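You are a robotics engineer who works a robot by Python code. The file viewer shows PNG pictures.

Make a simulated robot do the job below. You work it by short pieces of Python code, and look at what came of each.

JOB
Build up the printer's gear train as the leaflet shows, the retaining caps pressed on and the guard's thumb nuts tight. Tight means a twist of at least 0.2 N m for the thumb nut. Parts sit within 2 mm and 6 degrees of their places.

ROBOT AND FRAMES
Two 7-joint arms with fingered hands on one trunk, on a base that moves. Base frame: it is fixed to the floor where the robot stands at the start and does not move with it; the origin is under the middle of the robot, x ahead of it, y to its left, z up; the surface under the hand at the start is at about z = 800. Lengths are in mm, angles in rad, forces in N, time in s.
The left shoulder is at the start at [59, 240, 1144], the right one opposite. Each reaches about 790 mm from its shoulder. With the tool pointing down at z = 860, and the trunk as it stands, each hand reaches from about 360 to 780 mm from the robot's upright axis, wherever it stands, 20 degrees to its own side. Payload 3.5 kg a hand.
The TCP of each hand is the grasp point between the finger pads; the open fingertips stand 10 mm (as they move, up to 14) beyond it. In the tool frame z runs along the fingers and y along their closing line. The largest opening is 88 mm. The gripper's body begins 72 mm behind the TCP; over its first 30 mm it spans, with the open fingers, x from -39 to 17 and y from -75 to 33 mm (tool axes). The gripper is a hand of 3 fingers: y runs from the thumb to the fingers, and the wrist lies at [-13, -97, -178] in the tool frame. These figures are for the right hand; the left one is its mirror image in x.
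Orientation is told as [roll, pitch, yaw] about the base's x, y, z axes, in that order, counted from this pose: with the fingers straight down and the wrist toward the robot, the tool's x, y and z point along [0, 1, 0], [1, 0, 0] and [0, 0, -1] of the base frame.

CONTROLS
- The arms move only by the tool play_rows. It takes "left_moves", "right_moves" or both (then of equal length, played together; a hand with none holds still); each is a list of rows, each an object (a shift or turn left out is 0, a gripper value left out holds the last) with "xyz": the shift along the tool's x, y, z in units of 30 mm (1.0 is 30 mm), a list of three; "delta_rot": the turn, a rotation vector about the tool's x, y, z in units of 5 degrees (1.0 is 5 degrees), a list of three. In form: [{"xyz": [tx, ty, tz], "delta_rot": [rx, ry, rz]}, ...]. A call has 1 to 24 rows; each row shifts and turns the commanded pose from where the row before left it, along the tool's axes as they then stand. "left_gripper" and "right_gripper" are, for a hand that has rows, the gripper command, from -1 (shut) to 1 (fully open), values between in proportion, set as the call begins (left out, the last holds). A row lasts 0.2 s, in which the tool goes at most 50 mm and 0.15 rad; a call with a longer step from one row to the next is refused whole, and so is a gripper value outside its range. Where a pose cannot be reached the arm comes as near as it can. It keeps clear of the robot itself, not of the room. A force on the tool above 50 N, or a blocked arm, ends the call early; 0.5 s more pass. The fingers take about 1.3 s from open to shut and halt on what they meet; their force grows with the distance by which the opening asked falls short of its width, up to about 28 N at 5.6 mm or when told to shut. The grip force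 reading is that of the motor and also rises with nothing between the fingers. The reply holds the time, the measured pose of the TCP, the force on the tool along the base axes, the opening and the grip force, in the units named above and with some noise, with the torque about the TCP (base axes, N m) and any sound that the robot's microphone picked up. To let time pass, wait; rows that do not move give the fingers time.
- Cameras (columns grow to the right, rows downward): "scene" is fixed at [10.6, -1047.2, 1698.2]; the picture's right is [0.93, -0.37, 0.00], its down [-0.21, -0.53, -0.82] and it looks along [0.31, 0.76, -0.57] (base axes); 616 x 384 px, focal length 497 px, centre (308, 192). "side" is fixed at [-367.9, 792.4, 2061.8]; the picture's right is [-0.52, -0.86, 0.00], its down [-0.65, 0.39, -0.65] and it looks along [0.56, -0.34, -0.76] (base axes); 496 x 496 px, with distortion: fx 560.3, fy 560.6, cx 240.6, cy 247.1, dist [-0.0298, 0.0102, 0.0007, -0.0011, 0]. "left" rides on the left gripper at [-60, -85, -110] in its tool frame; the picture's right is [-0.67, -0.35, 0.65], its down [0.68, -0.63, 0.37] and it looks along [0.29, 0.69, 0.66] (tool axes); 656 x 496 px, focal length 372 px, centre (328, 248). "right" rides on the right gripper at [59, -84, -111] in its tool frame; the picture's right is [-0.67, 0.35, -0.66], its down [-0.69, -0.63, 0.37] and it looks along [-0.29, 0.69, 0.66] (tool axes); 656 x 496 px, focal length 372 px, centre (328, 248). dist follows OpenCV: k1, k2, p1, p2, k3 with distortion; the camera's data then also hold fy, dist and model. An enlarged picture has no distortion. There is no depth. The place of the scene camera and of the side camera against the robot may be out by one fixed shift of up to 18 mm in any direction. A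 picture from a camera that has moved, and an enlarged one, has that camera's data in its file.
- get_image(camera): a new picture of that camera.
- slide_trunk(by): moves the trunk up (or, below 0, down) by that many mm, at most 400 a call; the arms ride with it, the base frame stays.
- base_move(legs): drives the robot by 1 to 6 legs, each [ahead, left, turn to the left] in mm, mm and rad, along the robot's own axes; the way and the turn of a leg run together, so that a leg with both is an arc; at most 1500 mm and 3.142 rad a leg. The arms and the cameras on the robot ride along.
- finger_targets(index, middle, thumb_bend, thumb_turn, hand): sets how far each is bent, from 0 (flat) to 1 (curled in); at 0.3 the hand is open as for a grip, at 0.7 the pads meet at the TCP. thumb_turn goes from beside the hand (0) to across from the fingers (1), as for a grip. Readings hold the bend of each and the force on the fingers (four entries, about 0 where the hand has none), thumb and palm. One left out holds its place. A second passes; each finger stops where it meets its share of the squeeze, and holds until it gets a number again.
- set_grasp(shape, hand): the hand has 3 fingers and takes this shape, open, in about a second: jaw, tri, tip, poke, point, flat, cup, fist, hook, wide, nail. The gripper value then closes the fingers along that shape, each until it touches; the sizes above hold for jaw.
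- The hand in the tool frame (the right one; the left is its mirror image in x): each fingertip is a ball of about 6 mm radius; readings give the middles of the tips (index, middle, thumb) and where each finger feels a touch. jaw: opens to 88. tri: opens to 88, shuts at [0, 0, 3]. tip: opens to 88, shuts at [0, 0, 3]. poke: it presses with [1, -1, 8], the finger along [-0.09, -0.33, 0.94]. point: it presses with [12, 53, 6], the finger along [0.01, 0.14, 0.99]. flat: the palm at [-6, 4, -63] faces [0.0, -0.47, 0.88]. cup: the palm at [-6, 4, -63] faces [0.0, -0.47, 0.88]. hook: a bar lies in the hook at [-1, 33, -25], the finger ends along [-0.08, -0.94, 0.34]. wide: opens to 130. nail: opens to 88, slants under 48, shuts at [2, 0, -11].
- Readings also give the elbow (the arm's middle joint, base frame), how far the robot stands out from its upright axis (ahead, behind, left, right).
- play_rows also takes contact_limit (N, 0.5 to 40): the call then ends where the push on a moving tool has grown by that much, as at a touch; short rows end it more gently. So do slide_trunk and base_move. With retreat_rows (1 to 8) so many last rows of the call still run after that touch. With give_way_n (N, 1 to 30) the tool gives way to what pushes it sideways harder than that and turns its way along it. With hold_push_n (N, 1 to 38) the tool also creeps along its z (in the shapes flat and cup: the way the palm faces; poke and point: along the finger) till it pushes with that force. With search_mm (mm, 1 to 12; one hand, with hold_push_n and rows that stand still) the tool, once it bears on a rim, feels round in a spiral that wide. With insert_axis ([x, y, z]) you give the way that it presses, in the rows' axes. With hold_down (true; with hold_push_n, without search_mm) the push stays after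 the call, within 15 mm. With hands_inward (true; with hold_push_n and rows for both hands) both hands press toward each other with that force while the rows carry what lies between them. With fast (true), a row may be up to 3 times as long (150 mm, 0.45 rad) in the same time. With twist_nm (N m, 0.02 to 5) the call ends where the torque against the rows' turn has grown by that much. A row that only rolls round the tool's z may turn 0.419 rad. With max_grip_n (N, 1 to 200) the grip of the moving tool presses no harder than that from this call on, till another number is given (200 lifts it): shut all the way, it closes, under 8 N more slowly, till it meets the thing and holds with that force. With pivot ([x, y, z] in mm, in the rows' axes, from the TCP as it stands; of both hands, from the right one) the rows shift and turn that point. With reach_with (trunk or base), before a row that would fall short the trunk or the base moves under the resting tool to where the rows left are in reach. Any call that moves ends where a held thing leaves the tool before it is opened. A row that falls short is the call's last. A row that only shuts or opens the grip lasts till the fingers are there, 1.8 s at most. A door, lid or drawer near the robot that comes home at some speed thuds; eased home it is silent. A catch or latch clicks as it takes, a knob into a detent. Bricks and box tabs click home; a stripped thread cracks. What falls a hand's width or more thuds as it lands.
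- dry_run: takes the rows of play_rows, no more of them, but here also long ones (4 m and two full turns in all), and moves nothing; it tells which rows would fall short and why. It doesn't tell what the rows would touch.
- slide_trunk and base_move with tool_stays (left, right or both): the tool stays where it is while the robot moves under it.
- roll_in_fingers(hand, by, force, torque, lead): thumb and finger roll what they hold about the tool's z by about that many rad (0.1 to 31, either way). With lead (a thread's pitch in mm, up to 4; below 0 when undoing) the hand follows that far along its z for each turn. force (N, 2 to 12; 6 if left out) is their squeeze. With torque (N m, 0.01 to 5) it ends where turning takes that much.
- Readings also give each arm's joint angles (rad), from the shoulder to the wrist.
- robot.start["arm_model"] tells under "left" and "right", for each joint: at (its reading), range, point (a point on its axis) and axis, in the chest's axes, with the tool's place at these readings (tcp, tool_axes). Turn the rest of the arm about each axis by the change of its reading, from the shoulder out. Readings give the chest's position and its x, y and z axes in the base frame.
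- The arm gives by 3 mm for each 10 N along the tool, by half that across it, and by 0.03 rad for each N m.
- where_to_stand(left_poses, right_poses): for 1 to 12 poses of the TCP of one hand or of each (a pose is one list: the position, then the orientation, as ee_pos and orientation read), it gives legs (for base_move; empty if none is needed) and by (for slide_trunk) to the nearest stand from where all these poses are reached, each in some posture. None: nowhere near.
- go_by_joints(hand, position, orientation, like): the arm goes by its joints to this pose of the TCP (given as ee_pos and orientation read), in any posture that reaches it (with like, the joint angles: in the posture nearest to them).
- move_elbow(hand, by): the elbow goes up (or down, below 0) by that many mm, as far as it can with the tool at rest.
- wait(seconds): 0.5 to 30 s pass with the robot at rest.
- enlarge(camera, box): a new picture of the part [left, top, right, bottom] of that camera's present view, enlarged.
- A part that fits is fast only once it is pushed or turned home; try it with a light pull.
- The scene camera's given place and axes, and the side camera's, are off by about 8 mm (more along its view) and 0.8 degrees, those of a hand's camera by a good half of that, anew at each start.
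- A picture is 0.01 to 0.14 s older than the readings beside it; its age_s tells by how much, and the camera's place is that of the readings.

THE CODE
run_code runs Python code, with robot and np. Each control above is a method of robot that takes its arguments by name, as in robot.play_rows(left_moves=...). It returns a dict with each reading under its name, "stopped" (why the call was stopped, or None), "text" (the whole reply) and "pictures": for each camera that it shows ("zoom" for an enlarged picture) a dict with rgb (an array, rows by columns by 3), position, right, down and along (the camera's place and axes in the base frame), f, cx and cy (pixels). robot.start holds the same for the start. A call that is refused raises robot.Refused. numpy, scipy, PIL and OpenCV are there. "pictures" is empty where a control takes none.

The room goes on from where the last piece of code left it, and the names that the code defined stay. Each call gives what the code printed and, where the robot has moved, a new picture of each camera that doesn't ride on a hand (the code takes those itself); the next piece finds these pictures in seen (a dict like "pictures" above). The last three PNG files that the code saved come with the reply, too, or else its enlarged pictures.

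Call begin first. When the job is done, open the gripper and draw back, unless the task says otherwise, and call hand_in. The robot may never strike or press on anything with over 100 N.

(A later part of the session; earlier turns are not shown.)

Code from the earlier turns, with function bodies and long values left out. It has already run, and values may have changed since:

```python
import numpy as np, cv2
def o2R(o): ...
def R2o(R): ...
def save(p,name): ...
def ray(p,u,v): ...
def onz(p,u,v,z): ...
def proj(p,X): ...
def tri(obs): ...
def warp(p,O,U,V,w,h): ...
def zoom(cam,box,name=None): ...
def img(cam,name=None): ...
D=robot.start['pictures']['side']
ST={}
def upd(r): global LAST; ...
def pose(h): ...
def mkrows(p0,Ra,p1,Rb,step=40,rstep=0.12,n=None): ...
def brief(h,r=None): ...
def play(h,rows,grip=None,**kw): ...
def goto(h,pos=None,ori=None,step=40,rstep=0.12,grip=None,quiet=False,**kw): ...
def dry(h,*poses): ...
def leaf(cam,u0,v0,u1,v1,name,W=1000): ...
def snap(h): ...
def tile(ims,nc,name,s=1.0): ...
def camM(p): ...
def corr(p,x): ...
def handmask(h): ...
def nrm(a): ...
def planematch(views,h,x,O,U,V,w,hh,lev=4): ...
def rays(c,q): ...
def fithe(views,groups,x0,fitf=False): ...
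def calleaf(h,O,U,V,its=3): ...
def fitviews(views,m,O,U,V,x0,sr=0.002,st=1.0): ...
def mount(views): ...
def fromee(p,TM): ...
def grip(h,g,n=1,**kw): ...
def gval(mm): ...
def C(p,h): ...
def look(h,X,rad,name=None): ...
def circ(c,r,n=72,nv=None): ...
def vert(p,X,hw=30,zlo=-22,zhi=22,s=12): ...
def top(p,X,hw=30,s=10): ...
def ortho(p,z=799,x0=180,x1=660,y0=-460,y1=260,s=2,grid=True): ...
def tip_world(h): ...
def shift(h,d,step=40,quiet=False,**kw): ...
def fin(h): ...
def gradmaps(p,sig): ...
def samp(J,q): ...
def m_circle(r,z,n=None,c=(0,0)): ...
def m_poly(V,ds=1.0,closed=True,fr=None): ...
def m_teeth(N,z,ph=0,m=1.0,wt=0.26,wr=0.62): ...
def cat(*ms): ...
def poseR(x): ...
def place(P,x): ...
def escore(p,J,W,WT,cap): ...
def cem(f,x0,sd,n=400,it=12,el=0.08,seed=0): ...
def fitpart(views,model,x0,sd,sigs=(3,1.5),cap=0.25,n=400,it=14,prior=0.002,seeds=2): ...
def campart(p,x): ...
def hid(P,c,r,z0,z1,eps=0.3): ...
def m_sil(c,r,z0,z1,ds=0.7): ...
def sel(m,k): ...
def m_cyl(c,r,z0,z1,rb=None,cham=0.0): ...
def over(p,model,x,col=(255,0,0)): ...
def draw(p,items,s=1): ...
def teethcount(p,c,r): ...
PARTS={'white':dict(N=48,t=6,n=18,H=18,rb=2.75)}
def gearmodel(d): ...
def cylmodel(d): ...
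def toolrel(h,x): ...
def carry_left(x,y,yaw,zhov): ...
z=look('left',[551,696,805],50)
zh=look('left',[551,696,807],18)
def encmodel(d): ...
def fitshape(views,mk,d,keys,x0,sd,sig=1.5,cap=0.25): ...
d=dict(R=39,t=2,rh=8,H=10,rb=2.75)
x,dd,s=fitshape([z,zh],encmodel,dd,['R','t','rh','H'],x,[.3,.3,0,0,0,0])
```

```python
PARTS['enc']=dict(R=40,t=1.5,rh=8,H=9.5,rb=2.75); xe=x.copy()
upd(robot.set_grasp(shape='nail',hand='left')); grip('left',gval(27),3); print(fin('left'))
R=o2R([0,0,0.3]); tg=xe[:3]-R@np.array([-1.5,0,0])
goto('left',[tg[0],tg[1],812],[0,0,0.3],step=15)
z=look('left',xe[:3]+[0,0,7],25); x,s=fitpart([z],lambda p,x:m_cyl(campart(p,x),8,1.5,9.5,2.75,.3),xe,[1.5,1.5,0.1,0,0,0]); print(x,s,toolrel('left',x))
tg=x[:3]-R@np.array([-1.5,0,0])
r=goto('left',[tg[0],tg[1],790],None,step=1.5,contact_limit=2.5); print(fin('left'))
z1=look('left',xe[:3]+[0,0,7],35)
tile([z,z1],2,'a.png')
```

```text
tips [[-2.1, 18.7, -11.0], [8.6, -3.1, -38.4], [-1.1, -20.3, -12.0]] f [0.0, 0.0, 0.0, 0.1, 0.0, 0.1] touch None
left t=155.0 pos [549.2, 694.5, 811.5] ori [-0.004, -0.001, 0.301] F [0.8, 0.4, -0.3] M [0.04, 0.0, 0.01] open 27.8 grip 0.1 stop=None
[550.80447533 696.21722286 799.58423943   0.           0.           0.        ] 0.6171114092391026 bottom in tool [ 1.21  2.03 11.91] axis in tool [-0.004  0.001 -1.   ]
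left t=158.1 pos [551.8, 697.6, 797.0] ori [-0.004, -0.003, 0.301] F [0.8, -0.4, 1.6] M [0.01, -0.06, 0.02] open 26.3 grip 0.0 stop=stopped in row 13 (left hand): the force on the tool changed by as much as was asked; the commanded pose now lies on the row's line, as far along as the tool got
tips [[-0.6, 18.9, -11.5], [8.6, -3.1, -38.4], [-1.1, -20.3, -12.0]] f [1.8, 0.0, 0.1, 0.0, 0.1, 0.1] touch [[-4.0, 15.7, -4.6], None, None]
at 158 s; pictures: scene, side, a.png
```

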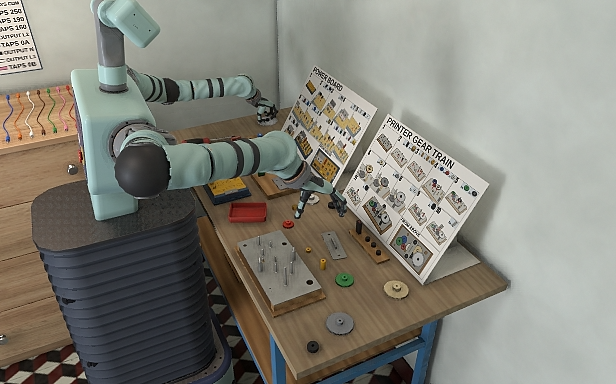

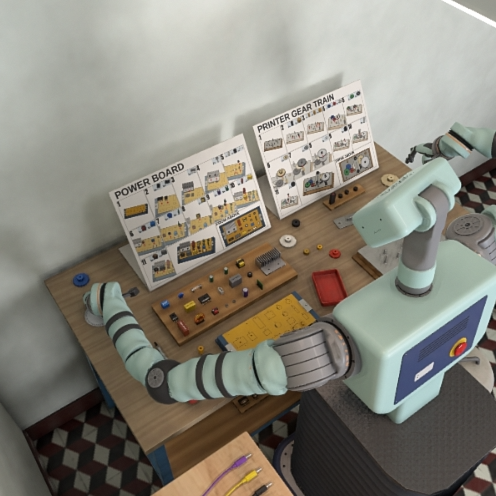

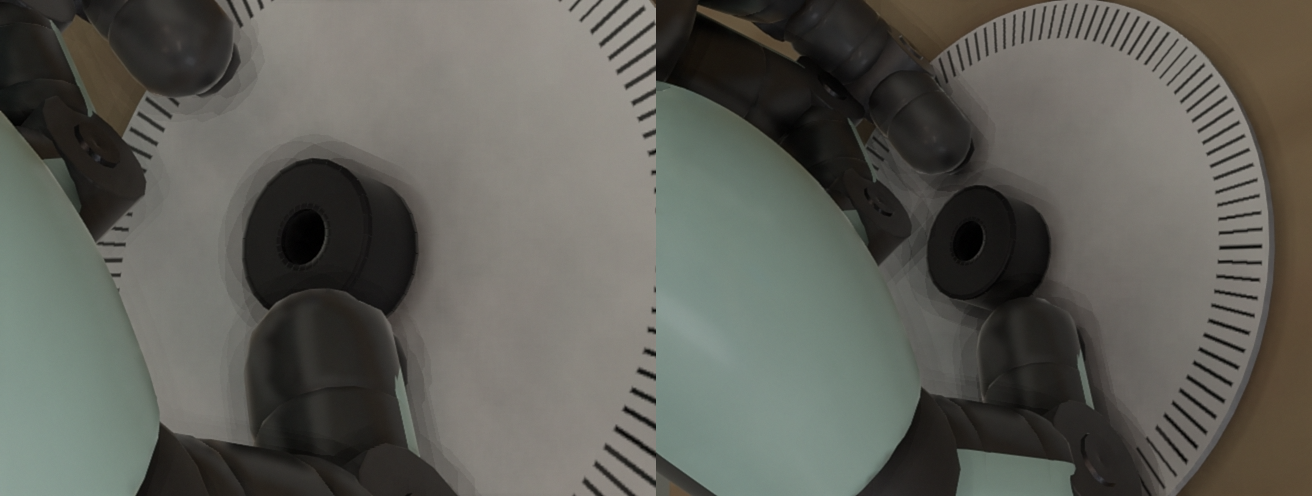

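```python
Me=encmodel(PARTS['enc'])
x,s=fitpart([z1],Me,x,[1.5,1.5,0.5,0,0,0]); print(x,s,toolrel('left',x))
p0,R=pose('left'); e=R.T@(x[:3]-p0); d=R@np.array([e[0]+1.3,e[1]+0.5,0]); print(d)
shift('left',d)
grip('left',-1,8,max_grip_n=7); print(brief('left'),fin('left'))
z1=look('left',x[:3]+[0,0,5],45)
shift('left',[0,0,16],step=4); print(fin('left'))
z2=look('left',x[:3]+[0,0,21],45)
x2,s=fitpart([z2],Me,x+[0,0,16,0,0,0],[1.5,1.5,1,0.08,0.08,0]); print(x2,s,toolrel('left',x2))
tile([z1,over(z2,Me,x2)],2,'a.png')
```

```text
[549.27275248 694.4799653  801.34635781   0.           0.           0.        ] 0.462956315306705 bottom in tool [-2.25 -3.33 -4.35] axis in tool [-0.004  0.003 -1.   ]
[-2.41751819 -1.74299141 -0.00468516]
left t=158.6 pos [548.9, 695.4, 797.6] ori [-0.002, -0.003, 0.301] F [0.8, 0.6, 1.6] M [0.0, -0.01, -0.04] open 27.1 grip 0.0 stop=None
left t=160.6 pos [548.7, 695.1, 797.6] ori [-0.002, -0.003, 0.301] F [-0.9, 0.2, 1.6] M [0.0, -0.03, 0.0] open 9.2 grip 6.7 stop=None tips [[-3.1, 8.2, -10.3], [6.9, -2.3, -45.0], [-2.7, -14.7, -11.3]] f [8.7, 0.1, 0.1, 0.1, 9.0, 0.1] touch [[-2.8, 3.8, -7.5], None, [-2.9, -10.8, -10.5]]
left t=161.8 pos [546.9, 696.8, 812.9] ori [-0.002, -0.001, 0.301] F [0.3, -0.3, -0.7] M [-0.02, -0.01, -0.02] open 9.0 grip 6.8 stop=None
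tips [[-3.1, 8.2, -10.3], [7.3, -1.4, -48.8], [-2.7, -14.7, -11.3]] f [8.0, 0.0, 0.0, 0.0, 7.3, 0.0] touch [[-3.3, 2.7, -8.3], None, [-2.9, -10.7, -10.1]]
[543.37821229 690.24812746 817.91687233  -0.02482618   0.04666915   0.        ] 0.46206971732962726 bottom in tool [-5.22 -5.3  -5.01] axis in tool [ 0.008  0.053 -0.999]
at 162 s; pictures: scene, side, a.png
```

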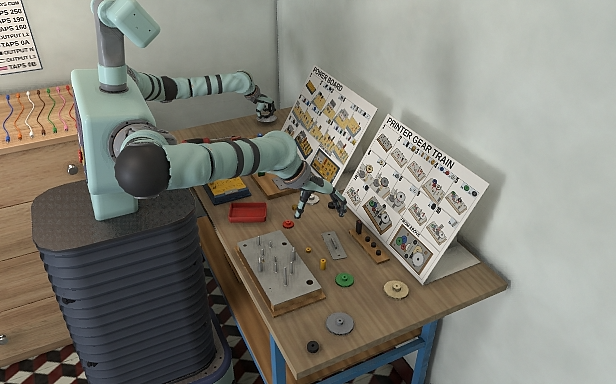

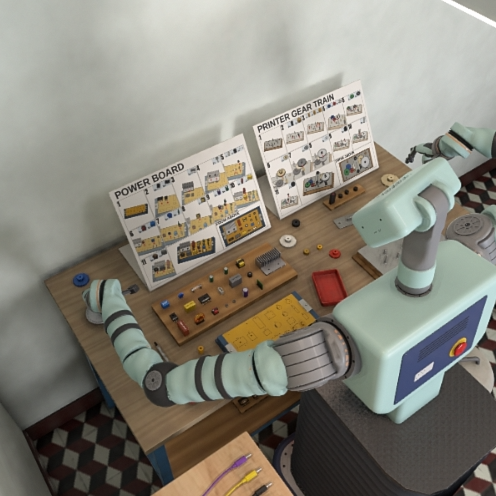

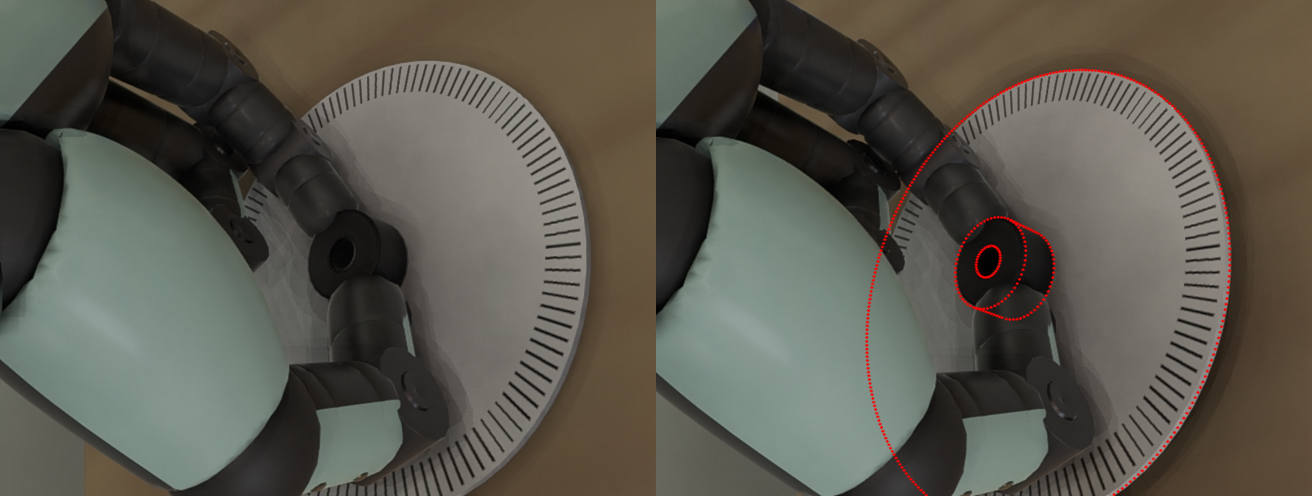

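```python
R=o2R([0,0,-0.5]); tg=np.array([482,5,0])-R@np.array([-3,-3.5,0])
print(dry('left',([470,690,950],[0,0,0.3]),([430,350,950],[0,0,0.1]),([tg[0],tg[1],940],[0,0,-0.5]),([tg[0],tg[1],796],[0,0,-0.5])))
shift('left',[-20,0,60],quiet=True)
if carry_left(tg[0],tg[1],-0.5,830):
    z2=look('left',pose('left')[0],70,'a.png')
```

```text
every row is in reach
left fingertips at the last pose, as now bent (base frame): [[491.0, -1.0, 803.0], [487.0, 12.0, 842.0], [471.0, 11.0, 804.0]]
left t=170.8 pos [485.1, 3.6, 829.3] ori [0.001, -0.001, -0.504] F [0.5, -0.6, -0.4] M [-0.01, -0.02, -0.01] open 7.3 grip 6.5 stop=None tips [[-3.1, 6.5, -9.2], [7.3, -1.4, -48.8], [-1.8, -15.4, -11.2]] f [7.8, 0.0, 0.0, 0.0, 7.8, 0.0] touch [[-3.1, 4.2, -10.0], None, [-2.1, -10.8, -11.1]]
at 171 s; pictures: scene, side, a.png
```

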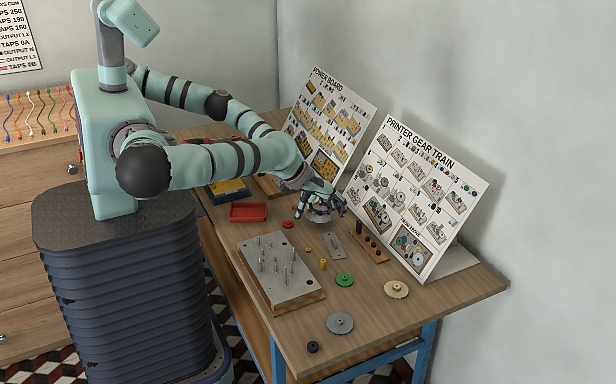

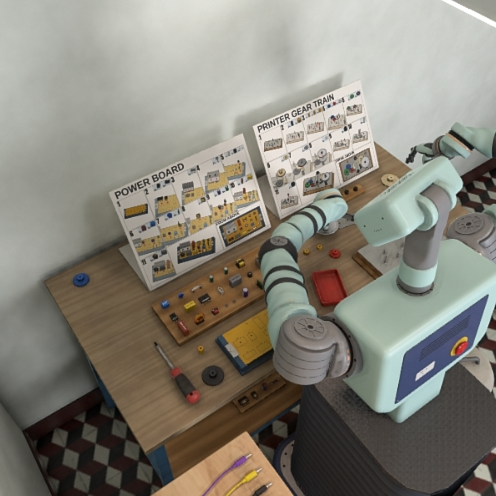

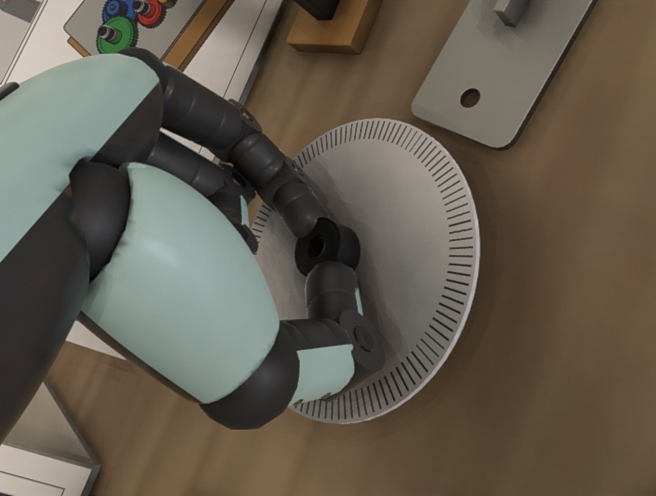

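```python
x2,s=fitpart([z2],Me,[482,5,833,0,0,0],[2,2,1.5,0.15,0.15,0],seeds=4,sigs=(5,2.5,1.5)); print(x2,s,toolrel('left',x2))
shift('left',[0,0,-14],step=7,quiet=True)
r=shift('left',[0,0,-24],step=2,contact_limit=2.5); print(fin('left'))
grip('left',gval(28),3)
shift('left',[0,0,50],step=8)
z3=look('left',[482,5,805],70)
goto('left',[470,20,950],None,quiet=True); goto('left',[430,380,960],[0,0,0.2],quiet=True); goto('left',[460,700,930],[0,0,0.2])
upd(robot.set_grasp(shape='tri',hand='left')); grip('left',gval(34),2)
print(dry('left',([640,705,870],[0,0,0.15]),([690,700,850],[0,0,0.15]),([690,700,815],[0,0,0.15])))
print(ST['chest position'],ST['chest axes'],ST['trunk travel left (down, up)'])
tile([over(z2,Me,x2),z3],2,'a.png')
```

```text
[478.00842821   2.78508226 833.04128881   0.00268366   0.0267803    0.        ] 0.5121957564308298 bottom in tool [-4.13 -5.81 -3.75] axis in tool [ 0.012  0.026 -1.   ]
left t=174.4 pos [487.0, 3.6, 796.7] ori [0.0, -0.001, -0.504] F [-0.1, 0.2, 0.5] M [-0.01, -0.01, -0.03] open 7.5 grip 6.3 stop=stopped in row 12 (left hand): the force on the tool changed by as much as was asked; the commanded pose now lies on the row's line, as far along as the tool got
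tips [[-3.1, 6.5, -9.2], [7.3, -1.4, -48.8], [-1.8, -15.4, -11.2]] f [8.7, 0.0, 0.0, 0.1, 8.7, 0.0] touch [[-2.6, 3.1, -9.1], None, [-2.4, -11.4, -10.5]]
left t=177.7 pos [485.0, 4.4, 846.7] ori [0.002, -0.002, -0.505] F [0.0, -0.1, 0.0] M [0.02, -0.02, -0.01] open 29.0 grip 0.1 stop=None
left t=183.5 pos [461.9, 699.1, 929.4] ori [0.0, 0.003, 0.194] F [-0.9, 0.1, -0.4] M [-0.02, -0.02, 0.03] open 28.9 grip 0.0 stop=None
left hand would fall short: row 4, 5, 6 (row 4: the arm is stretched; short by 9.0 mm and 0.0 rad; the last pose is in reach with the trunk moved by -200.0 mm; with reach_with the robot looks for a place from which the rows are in reach)
left fingertips at the last pose, as now bent (base frame): [[713.0, 696.0, 811.0], [711.0, 710.0, 812.0], [666.0, 696.0, 812.0]]
[-27.5, 198.7, 1148.1] [[0.988, 0.0639, -0.1408], [-0.0646, 0.9979, -0.0001], [0.1405, 0.0091, 0.99]] [-225.0, 230.0]
at 187 s; pictures: scene, side, a.png
```

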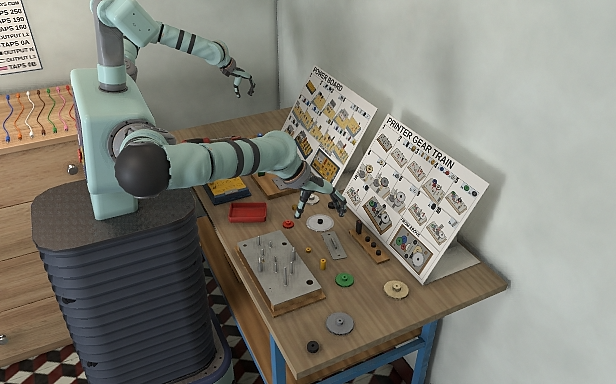

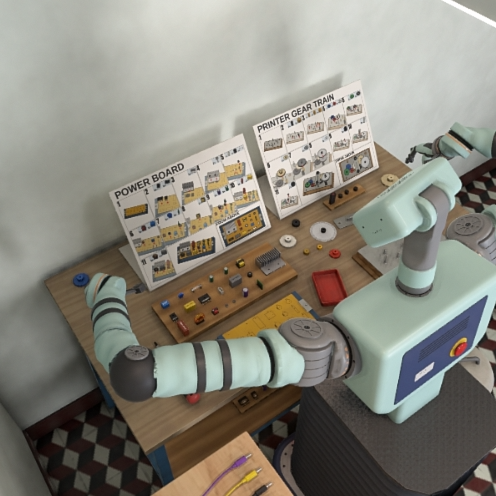

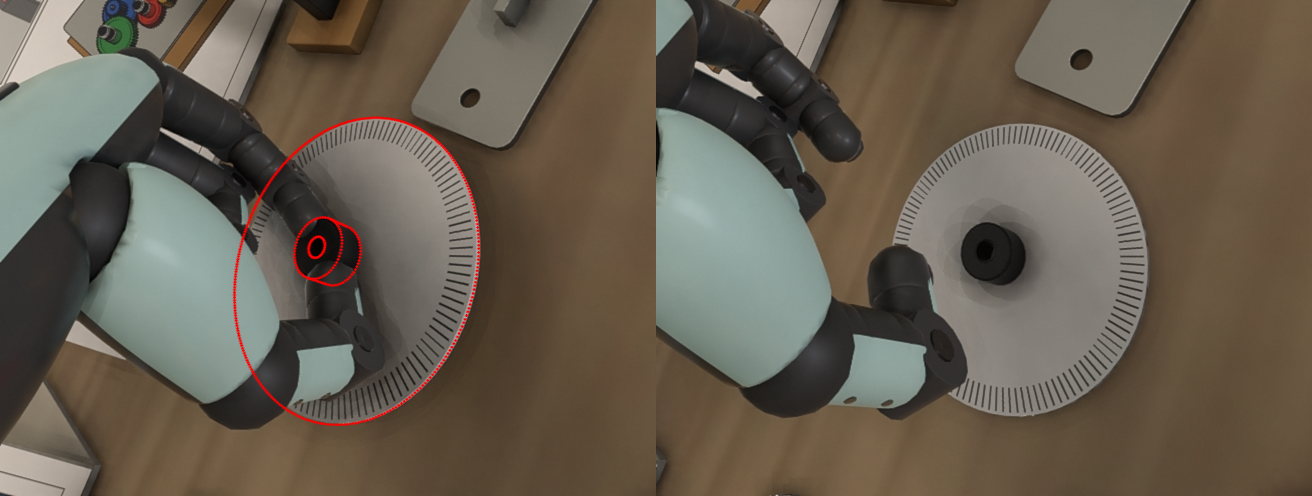

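```python
r=upd(robot.base_move(legs=[[22,35,0]],contact_limit=15)); print(r['stopped'],r['robot x, y, heading'],brief('left'))
t=dry('left',([640,705,870],[0,0,0.15]),([690,700,850],[0,0,0.15]),([690,700,812],[0,0,0.15])); print(t)
if 'every' in t:
    goto('left',[640,710,880],[0,0,0.15]); z=look('left',[690,700,808],45,'a.png')
```

```text
None [-21.1, 233.7, 0.061] left t=188.2 pos [482.3, 734.5, 928.6] ori [0.001, 0.005, 0.197] F [-0.2, 0.3, 0.3] M [-0.03, 0.01, -0.02] open 33.9 grip 0.1 stop=None
left hand would fall short: row 4, 5 (row 4: the arm is stretched; short by 25.0 mm and 0.0 rad; the last pose is in reach with the trunk moved by -150.0 mm; with reach_with the robot looks for a place from which the rows are in reach)
left fingertips at the last pose, as now bent (base frame): [[713.0, 696.0, 810.0], [711.0, 709.0, 811.0], [666.0, 695.0, 811.0]]
at 188 s; pictures: scene, side
```

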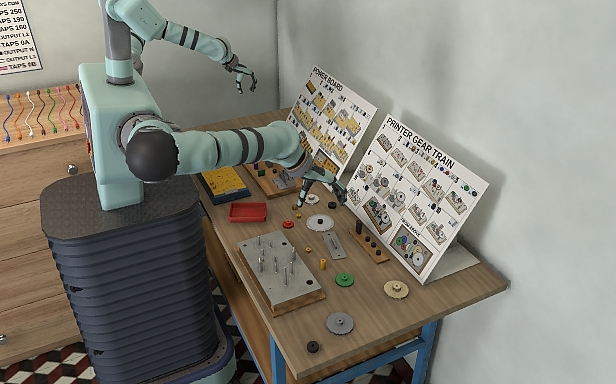

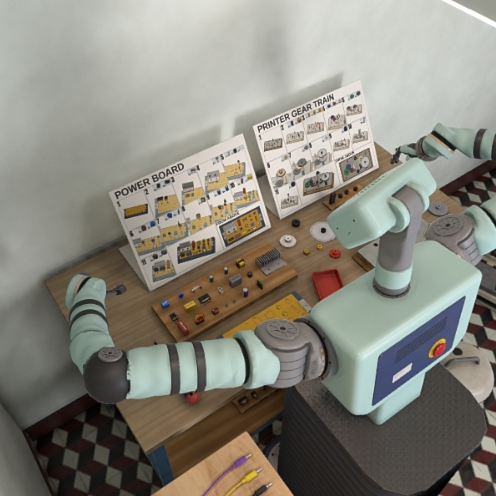

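```python
r=upd(robot.slide_trunk(by=-70,tool_stays='both',contact_limit=15)); print(r['stopped'],brief('left'),brief('right'))
print(ST['chest position'],ST['chest axes'],ST['trunk travel left (down, up)'],ST['left_elbow'],ST['right_elbow'])
for pitch in (0,-0.2,-0.35):
    print(pitch,dry('left',([690,700,812],[0,pitch,0.2])).split('\n')[0])
p=zoom('scene',[30,40,300,260],'a.png')
```

```text
None left t=193.1 pos [480.7, 732.3, 930.3] ori [0.003, 0.002, 0.196] F [0.5, -0.3, 0.8] M [-0.02, 0.0, 0.02] open 33.8 grip 0.0 stop=None right t=193.1 pos [397.6, -181.9, 1019.6] ori [0.005, 0.004, -0.196] F [0.6, 0.3, -0.2] M [-0.02, -0.02, -0.01] open 87.6 grip 0.1 stop=None
[19.3, 235.8, 1074.2] [[0.9703, 0.0628, -0.2338], [-0.0646, 0.9979, -0.0002], [0.2333, 0.0153, 0.9723]] [-156.0, 299.0] [99.7, 761.0, 1163.0] [21.7, -255.8, 1210.8]
0 every row is in reach
-0.2 every row is in reach
-0.35 every row is in reach
at 193 s; pictures: scene, side, a.png
```

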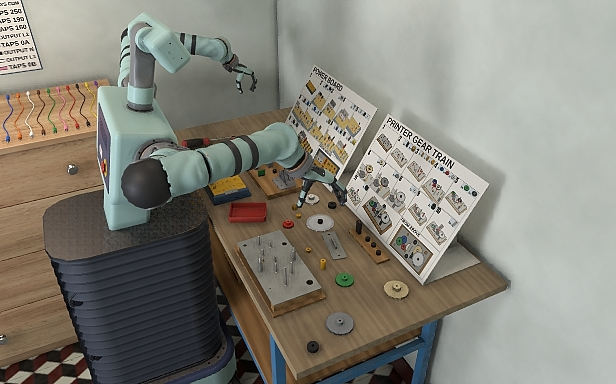

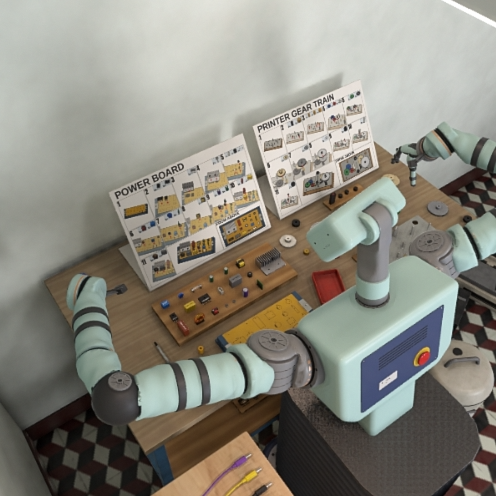

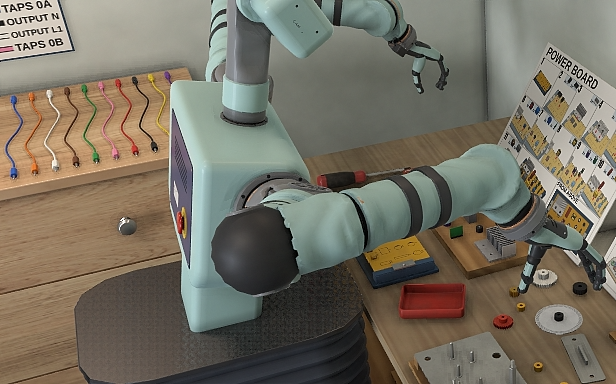

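```python
print([onz(D,465,365,z).round() for z in(0,150,300)])
goto('left',[620,715,890],[0,0,0.15]); goto('left',[688,702,850],[0,0,0.15])
z=look('left',[690,700,808],32,'a.png')
save(top(z,[690,700,806],35),'b.png')
```

```text
[array([ 112., -579.,    0.]), array([  77., -480.,  150.]), array([  42., -380.,  300.])]
left t=195.1 pos [622.6, 713.5, 888.3] ori [0.001, 0.002, 0.153] F [-0.5, 0.4, -0.7] M [0.02, -0.01, -0.01] open 33.8 grip 0.1 stop=None
left t=196.4 pos [688.4, 703.4, 850.7] ori [0.0, -0.003, 0.151] F [-0.5, -0.5, 0.4] M [0.03, 0.02, 0.01] open 33.8 grip 0.0 stop=None
at 196 s; pictures: scene, side, a.png, b.png
```

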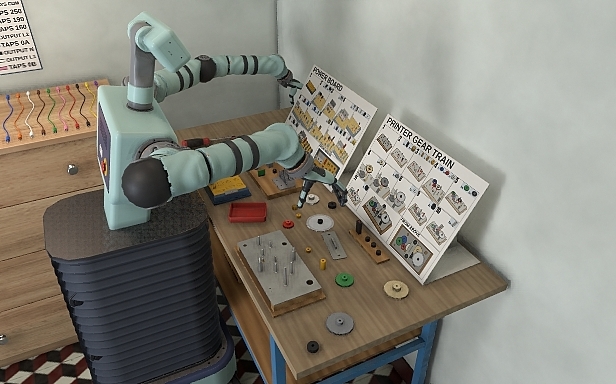

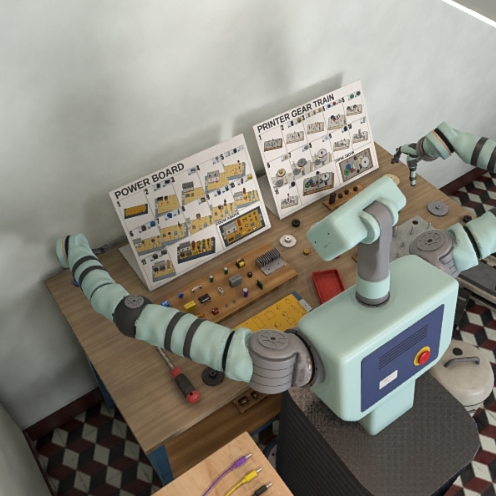

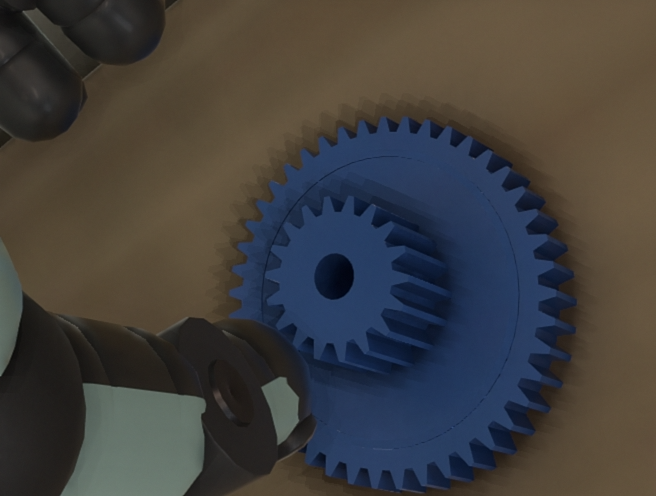

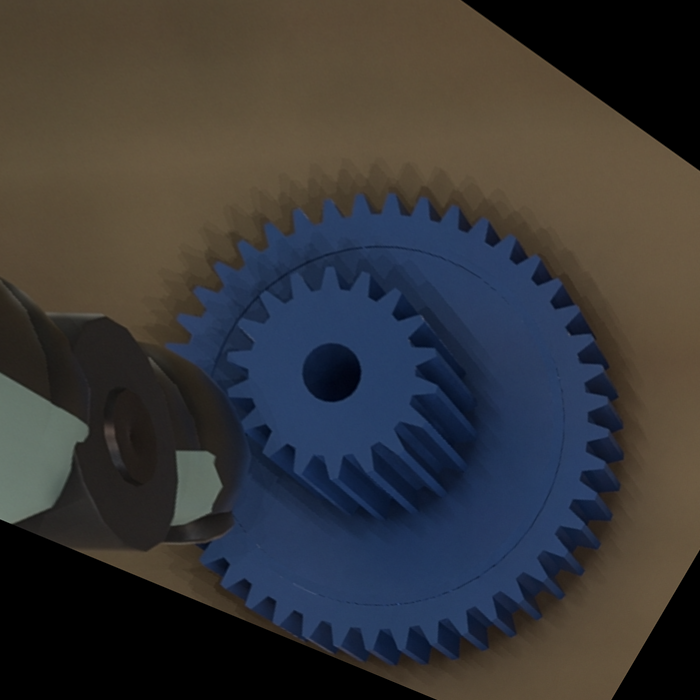

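```python
def encmodel(d):
    def f(p,x):
        c=campart(p,x); b=m_circle(d['R'],0); b=sel(b,(b[0][:,:2]*(c[:2]-b[0][:,:2])).sum(1)>0)
        return cat(m_circle(d['R'],d['t']),b,m_cyl(c,d['rh'],d['t'],d['H'],d['rb'],0.3))
    return f
def model(n):
    d=PARTS[n]
    return gearmodel(d) if 'N' in d else encmodel(d) if 'R' in d else cylmodel(d)
def prad(n):
    d=PARTS[n]; return d['N']/2+1 if 'N' in d else d.get('R',d.get('r'))
def locate(h,n,x0,sdxy=1.5,sdz=0.3,tilt=0,seeds=3):
    x0=np.array(x0,float); x0=np.r_[x0,np.zeros(6-len(x0))]; d=PARTS[n]
    z=look(h,x0[:3]+[0,0,d['H']*0.45],max(prad(n)+7,18))
    x,s=fitpart([z],model(n),x0,[sdxy,sdxy,sdz,tilt,tilt,(2.0/d['N'] if 'N' in d else 0)],seeds=seeds,sigs=(4,2,1.2),it=10)
    print(n,x.round(3),'score %.2f'%s,toolrel(h,x)); return x,over(z,model(n),x)
TZ=799.7
def descend_pick(h,n,x,yaw,off,ztouch,force,lift=20,back=0.6):
    "off: the part's wanted place in tool x,y; ztouch: TCP height at which the tips should touch"
    R=o2R([0,0,yaw]); ims=[]
    tg=x[:3]-R@np.array([off[0],off[1],0]); H=PARTS[n]['H']-PARTS[n].get('t',0)
    goto(h,[tg[0],tg[1],ztouch+min(H,14)+4],[0,0,yaw],step=15,quiet=True)
    x,a=locate(h,n,x); ims.append(a)
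    tg=x[:3]-R@np.array([off[0],off[1],0])
    goto(h,[tg[0],tg[1],ztouch+5],None,step=6,quiet=True)
    r=shift(h,[0,0,-10],step=1.5,contact_limit=2.5,quiet=True); print(fin(h))
    if not r['stopped'] or abs(pose(h)[0][2]-ztouch)>3: print('UNEXPECTED touch height'); return None,ims
    x,a=locate(h,n,x); p0,R=pose(h); e=R.T@(x[:3]-p0)
    shift(h,R@np.array([e[0]-off[0],e[1]-off[1],0])+[0,0,back],quiet=True)
    grip(h,-1,8,max_grip_n=force); print(brief(h),fin(h))
    z0=pose(h)[0]
    shift(h,[0,0,lift],step=5,quiet=True); print(fin(h))
    x=x.copy(); x[:3]+=pose(h)[0]-z0
    x,a=locate(h,n,x,1.5,0.7,0.04); ims.append(a)
    return x,ims
PARTS['blue']=dict(N=44,t=6,n=18,H=18,rb=2.75)
print(teethcount(z,[682.6,696.6,806],22))
x,a=locate('left','blue',[682.6,696.6,TZ])
x,ims=descend_pick('left','blue',x,0.15,(0,0),816.3,10)
tile(ims,2,'a.png')
```

```text
(np.int64(44), np.float64(-0.0476100661537864))
blue [683.108 697.226 799.249   0.      0.     -0.049] score 0.65 bottom in tool [-5.31 -6.31 51.43] axis in tool [-0.     0.003 -1.   ]
blue [681.679 698.35  799.085   0.      0.     -0.047] score 0.54 bottom in tool [ 0.29  0.33 33.82] axis in tool [-0.     0.003 -1.   ]
left t=200.6 pos [681.8, 698.0, 814.8] ori [0.0, -0.004, 0.151] F [-0.2, 0.0, 2.9] M [0.06, -0.03, 0.0] open 32.9 grip 0.0 stop=stopped in row 7 (left hand): the force on the tool changed by as much as was asked; the commanded pose now lies on the row's line, as far along as the tool got
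tips [[-6.9, 22.7, 3.8], [7.0, 22.6, 3.3], [-0.3, -23.6, 2.9]] f [0.0, 2.2, 0.0, 0.0, 0.0, 0.0] touch [None, [6.5, 21.4, 10.6], None]
blue [681.084 698.855 798.824   0.      0.     -0.044] score 0.40 bottom in tool [ 0.95 -0.64 15.97] axis in tool [ 0.     0.004 -1.   ]
left t=203.5 pos [680.8, 699.3, 816.2] ori [0.0, -0.003, 0.151] F [0.2, 0.0, 2.8] M [0.01, 0.04, -0.02] open 11.9 grip 5.3 stop=None tips [[-6.7, 12.6, 3.1], [8.5, 6.2, 4.2], [-0.4, -16.3, 3.2]] f [0.0, 4.5, 0.0, 0.1, 5.1, 0.0] touch [None, [4.6, 3.7, 5.7], [-1.6, -12.5, 5.2]]
tips [[-7.1, 10.0, 3.0], [7.2, 4.5, 4.4], [-0.5, -16.0, 3.2]] f [0.0, 3.6, 0.0, 0.0, 3.9, 0.1] touch [None, [5.8, 2.2, 4.3], [0.6, -11.3, 3.8]]
blue [677.103 697.398 817.634   0.02    0.02   -0.089] score 0.38 bottom in tool [-1.64 -3.94 18.05] axis in tool [-0.023  0.02  -1.   ]
at 205 s; pictures: scene, side, a.png
```

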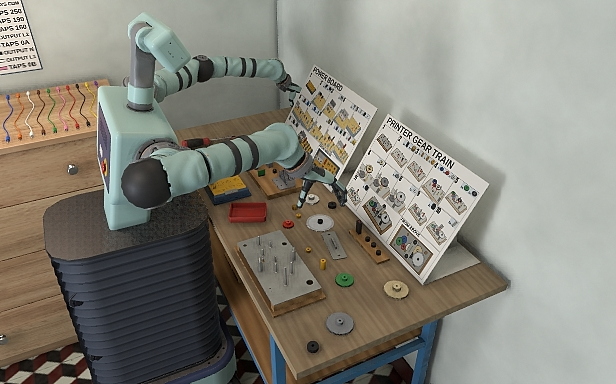

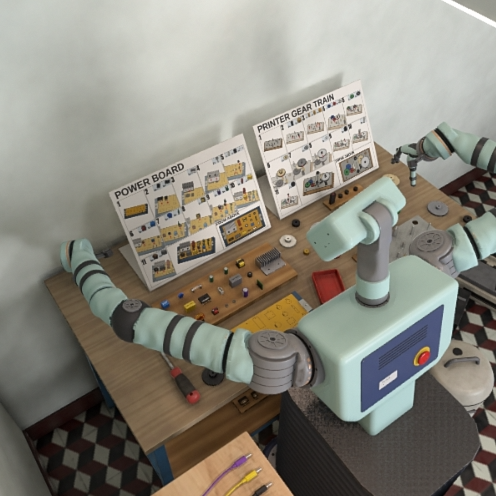

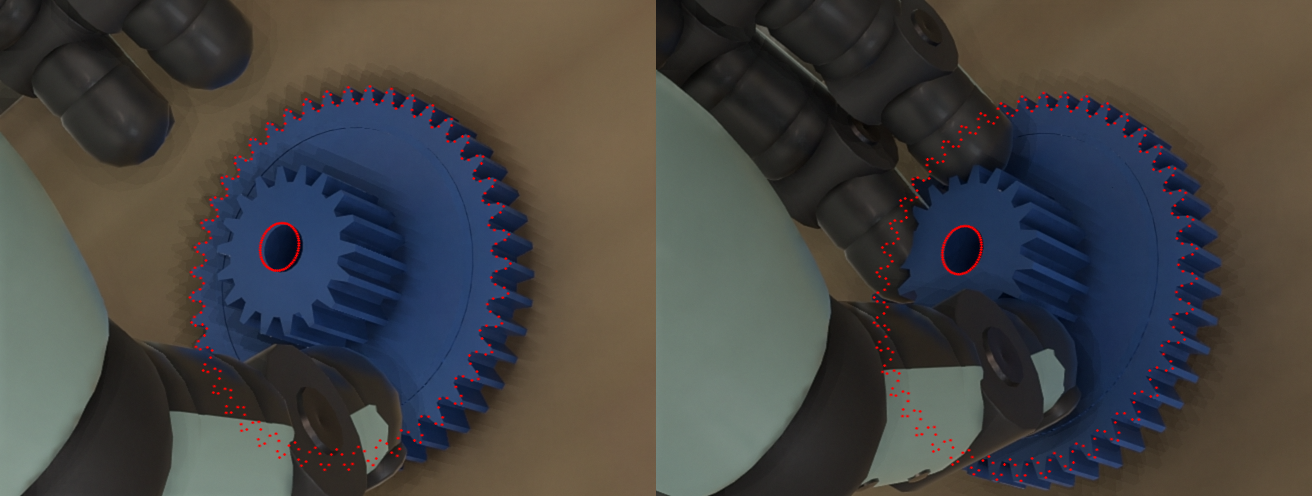

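```python
shift('left',[0,0,-12],step=6,quiet=True)
r=shift('left',[0,0,-10],step=1.5,contact_limit=2,quiet=True)
grip('left',gval(30),3)
x[2]=799.2; x[3:5]=0
x,a=locate('left','blue',x,2); p0,R=pose('left'); e=R.T@(x[:3]-p0)
shift('left',R@np.array([e[0],e[1],0])+[0,0,e[2]*-1+18.3])
x,a=locate('left','blue',x)
grip('left',-1,8,max_grip_n=10); print(brief('left'),fin('left'))
shift('left',[0,0,20],step=5,quiet=True); print(fin('left'))
x,b=locate('left','blue',x+[0,0,20,0,0,0],1.5,0.7,0.04)
tile([a,b],2,'a.png')
```

```text
left t=207.6 pos [681.0, 700.3, 816.5] ori [0.0, -0.003, 0.151] F [0.1, 0.9, 0.5] M [-0.02, 0.0, 0.02] open 9.1 grip 5.7 stop=stopped in row 7 (left hand): the force on the tool changed by as much as was asked; the commanded pose now lies on the row's line, as far along as the tool got
blue [677.993 694.31  800.161   0.      0.     -0.085] score 0.41 bottom in tool [-5.47 -3.92 16.23] axis in tool [-0.     0.003 -1.   ]
left t=209.7 pos [676.1, 693.6, 818.6] ori [0.001, -0.004, 0.151] F [-1.4, 0.3, 0.0] M [-0.01, 0.02, -0.02] open 31.4 grip 0.2 stop=None
blue [675.525 694.572 799.475   0.      0.     -0.088] score 0.36 bottom in tool [ 1.03 -0.5  19.12] axis in tool [ 0.001  0.004 -1.   ]
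left t=212.3 pos [676.3, 693.4, 818.2] ori [0.0, -0.003, 0.151] F [-0.2, -0.1, -0.8] M [0.01, -0.03, -0.01] open 7.1 grip 6.8 stop=None tips [[-7.4, 4.7, 3.2], [7.1, 12.1, 2.5], [-0.2, -10.6, 2.1]] f [3.4, 4.5, 0.1, 0.0, 5.7, 0.0] touch [[-2.6, 3.2, 2.5], [7.7, 9.6, 3.2], [0.0, -6.5, 3.1]]
tips [[-7.4, 4.7, 3.2], [7.0, 13.4, 3.7], [-0.7, -10.6, 2.0]] f [2.1, 5.0, 0.1, 0.1, 6.2, 0.1] touch [[-3.2, 4.2, 2.8], [7.2, 9.1, 3.0], [0.7, -6.1, 1.8]]
blue [676.837 695.697 819.063  -0.034   0.041  -0.123] score 0.30 bottom in tool [ 2.04 -0.21 18.94] axis in tool [ 0.028  0.049 -0.998]
at 214 s; pictures: scene, side, a.png
```

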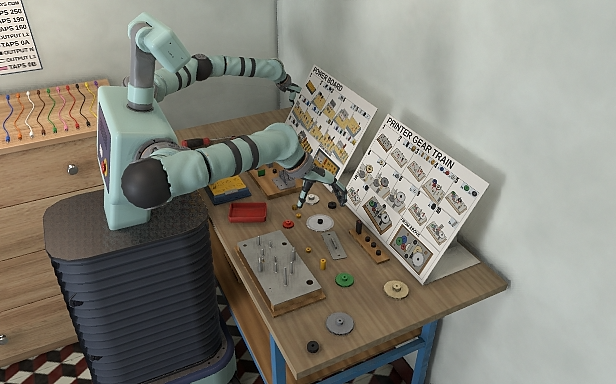

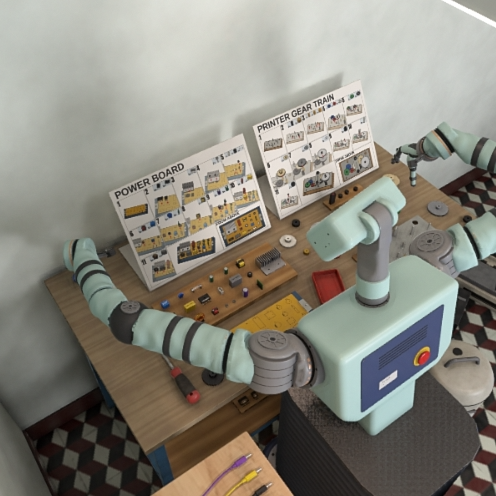

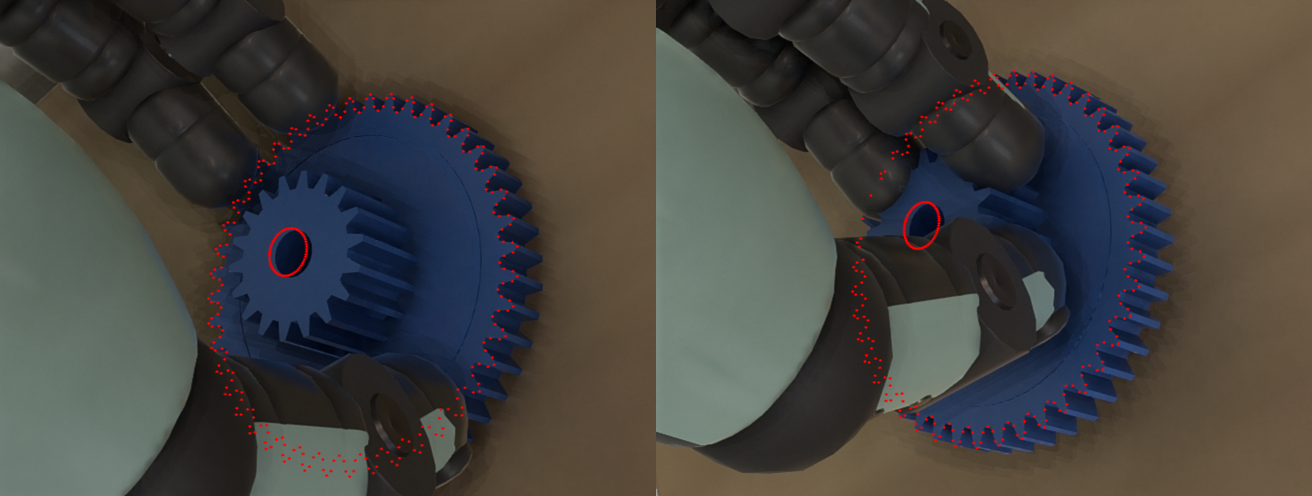

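```python
shift('left',[0,0,-12],step=6,quiet=True)
r=shift('left',[0,0,-12],step=1.5,contact_limit=2,quiet=True)
grip('left',gval(32),3); shift('left',[0,0,32],step=10)
upd(robot.set_grasp(shape='nail',hand='left')); grip('left',gval(32),3)
x[2]=799.5; x[3:5]=0
x,a=locate('left','blue',x,2.5,seeds=6)
z=look('left',x[:3]+[0,0,8],30)
x,dd,s=fitshape([z],gearmodel,PARTS['blue'],['H','rb'],x,[.3,.3,0.3,0,0,0.01]); print(x,dd,s)
save(over(z,gearmodel(dict(dd,N=44)),x),'a.png')
```

```text
left t=216.8 pos [677.6, 692.6, 818.8] ori [0.0, -0.003, 0.151] F [0.6, -0.4, 0.3] M [0.0, -0.02, 0.01] open 6.7 grip 7.6 stop=stopped in row 8 (left hand): the force on the tool changed by as much as was asked; the commanded pose now lies on the row's line, as far along as the tool got
left t=219.8 pos [678.0, 693.2, 850.0] ori [0.0, -0.003, 0.151] F [0.3, -0.4, -0.4] M [0.0, 0.02, -0.01] open 30.4 grip 0.0 stop=None
blue [677.297 697.705 800.332   0.      0.     -0.092] score 0.56 bottom in tool [ 4.69 -0.35 49.47] axis in tool [-0.     0.003 -1.   ]
[676.92279935 697.29463398 801.44995351   0.           0.          -0.09284273] {'N': 44.0, 't': 6.0, 'n': 18.0, 'H': 17.03, 'rb': 2.75} 0.7254283646615856
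at 223 s; pictures: scene, side, a.png
```

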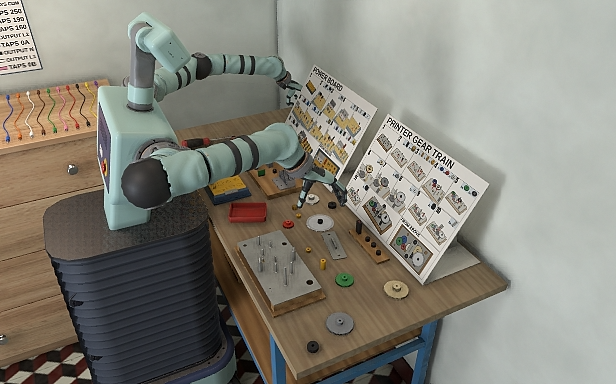

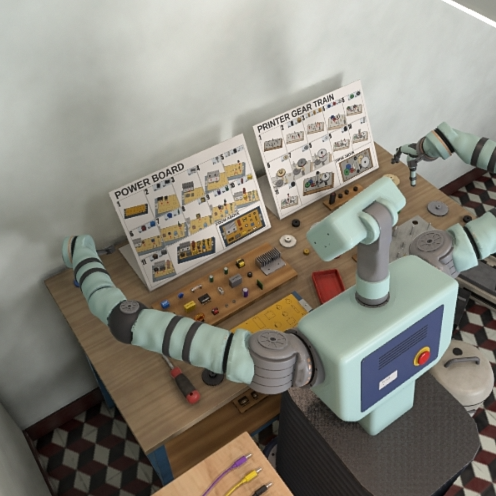

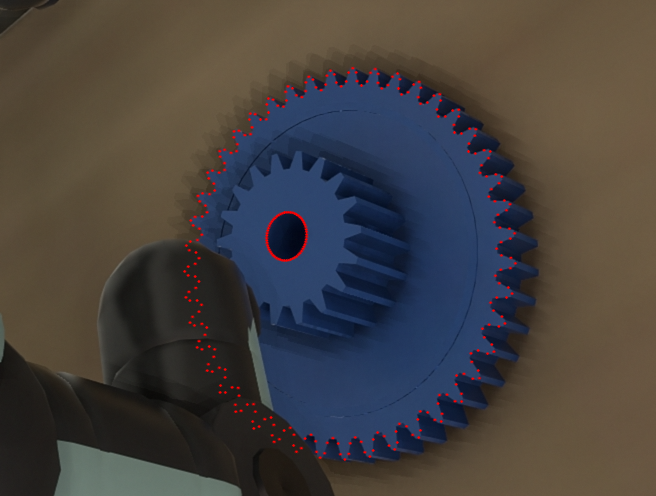

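```python
PARTS['blue']['H']=17; x[2]=800.3
x,ims=descend_pick('left','blue',x,0.15,(-1.8,-1.5),801.8,8,back=1.0)
tile(ims,2,'a.png')
```

```text
blue [677.407 695.55  799.816   0.      0.     -0.094] score 0.68 bottom in tool [-4.88 -0.4  16.7 ] axis in tool [-0.004  0.    -1.   ]
left t=226.3 pos [678.7, 695.9, 803.3] ori [-0.004, 0.0, 0.142] F [0.0, 0.3, 0.6] M [0.02, 0.0, -0.02] open 31.9 grip 0.0 stop=stopped in row 6 (left hand): the force on the tool changed by as much as was asked; the commanded pose now lies on the row's line, as far along as the tool got
tips [[-1.4, 22.2, -9.9], [7.8, -3.4, -39.4], [-2.0, -22.8, -11.2]] f [1.2, 0.1, 0.0, 0.1, 0.1, 0.0] touch [[-2.6, 19.0, -3.8], None, None]
blue [676.234 697.143 800.549   0.      0.     -0.095] score 0.42 bottom in tool [ 1.59 -2.26  2.74] axis in tool [-0.004  0.    -1.   ]
left t=229.3 pos [678.7, 699.0, 802.3] ori [-0.004, 0.0, 0.142] F [0.4, 0.1, 0.1] M [0.0, -0.03, -0.02] open 10.5 grip 3.3 stop=None tips [[-3.1, 9.3, -10.2], [7.1, -2.6, -46.2], [-2.3, -14.9, -10.8]] f [4.8, 0.0, 0.1, 0.0, 4.5, 0.0] touch [[-0.1, 5.9, -6.2], None, [-0.8, -9.4, -9.4]]
tips [[-3.1, 9.3, -10.2], [7.1, -2.6, -46.2], [-1.4, -14.5, -11.9]] f [4.6, 0.0, 0.0, 0.0, 4.4, 0.1] touch [[0.2, 5.9, -5.5], None, [0.0, -10.0, -8.6]]
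blue [674.492 700.396 818.811  -0.027   0.03   -0.128] score 0.42 bottom in tool [ 1.09 -4.1   3.19] axis in tool [ 0.021  0.034 -0.999]
at 231 s; pictures: scene, side, a.png
```

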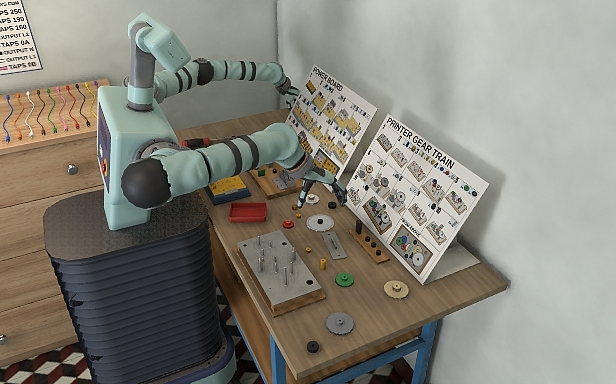

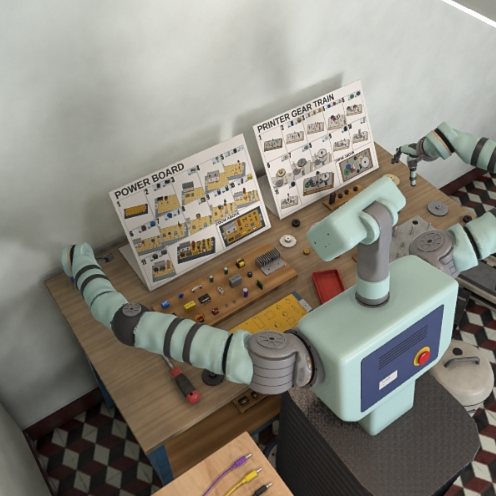

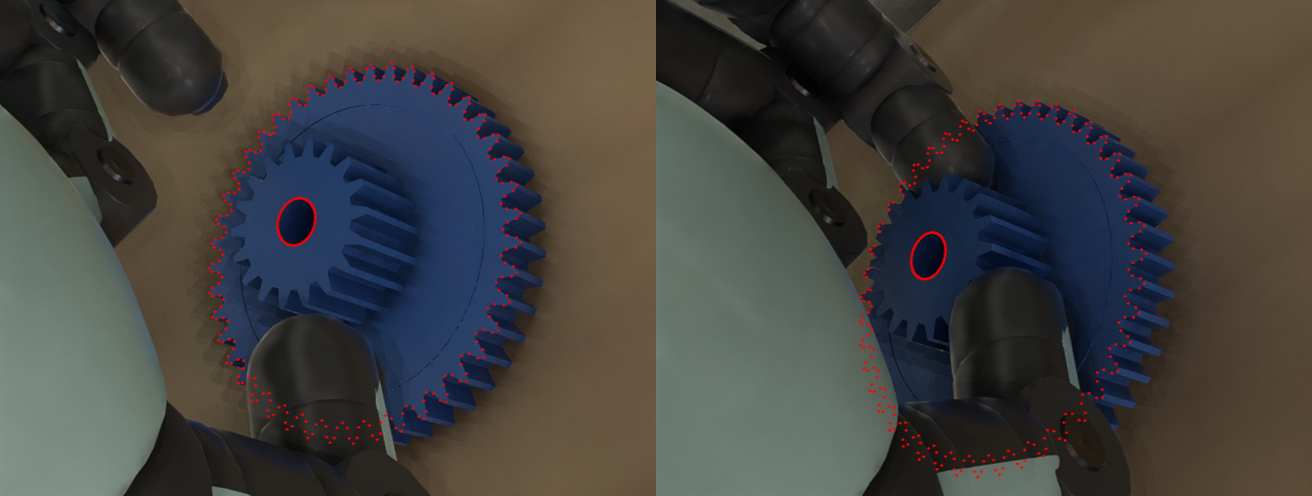

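```python
grip('left',-1,8,max_grip_n=10); print(brief('left'),fin('left'))
upd(robot.wait(seconds=3)); print(fin('left'))
x,b=locate('left','blue',x,1,0.7,0.04); save(b,'a.png')
R=o2R([0,0,-0.4]); tg=np.array([392,125,0])-R@np.array([1,-4,0])
print(dry('left',([600,715,880],[0,0,0.15]),([470,690,950],[0,0,0.15]),([430,350,950],[0,0,0.1]),([tg[0],tg[1],940],[0,0,-0.4]),([tg[0],tg[1],800],[0,0,-0.4])))
```

```text
left t=232.2 pos [679.0, 699.7, 822.1] ori [-0.004, 0.0, 0.142] F [-0.2, -0.8, -0.7] M [-0.02, -0.01, -0.02] open 10.6 grip 4.4 stop=None tips [[-3.1, 9.3, -10.2], [7.1, -2.6, -46.2], [-1.4, -14.5, -11.9]] f [5.3, 0.0, 0.0, 0.0, 5.2, 0.1] touch [[0.1, 6.0, -5.5], None, [0.1, -10.5, -9.6]]
tips [[-3.1, 9.3, -10.2], [7.1, -2.6, -46.2], [-1.4, -14.5, -11.9]] f [5.3, 0.0, 0.0, 0.1, 5.2, 0.0] touch [[-0.1, 5.7, -5.9], None, [-0.1, -9.3, -8.4]]
blue [674.913 700.142 818.805  -0.031   0.023  -0.14 ] score 0.45 bottom in tool [ 1.03 -3.98  3.29] axis in tool [ 0.024  0.027 -0.999]
every row is in reach
left fingertips at the last pose, as now bent (base frame): [[404.0, 115.0, 809.0], [396.0, 130.0, 845.0], [381.0, 126.0, 811.0]]
at 235 s; pictures: scene, side, a.png
```

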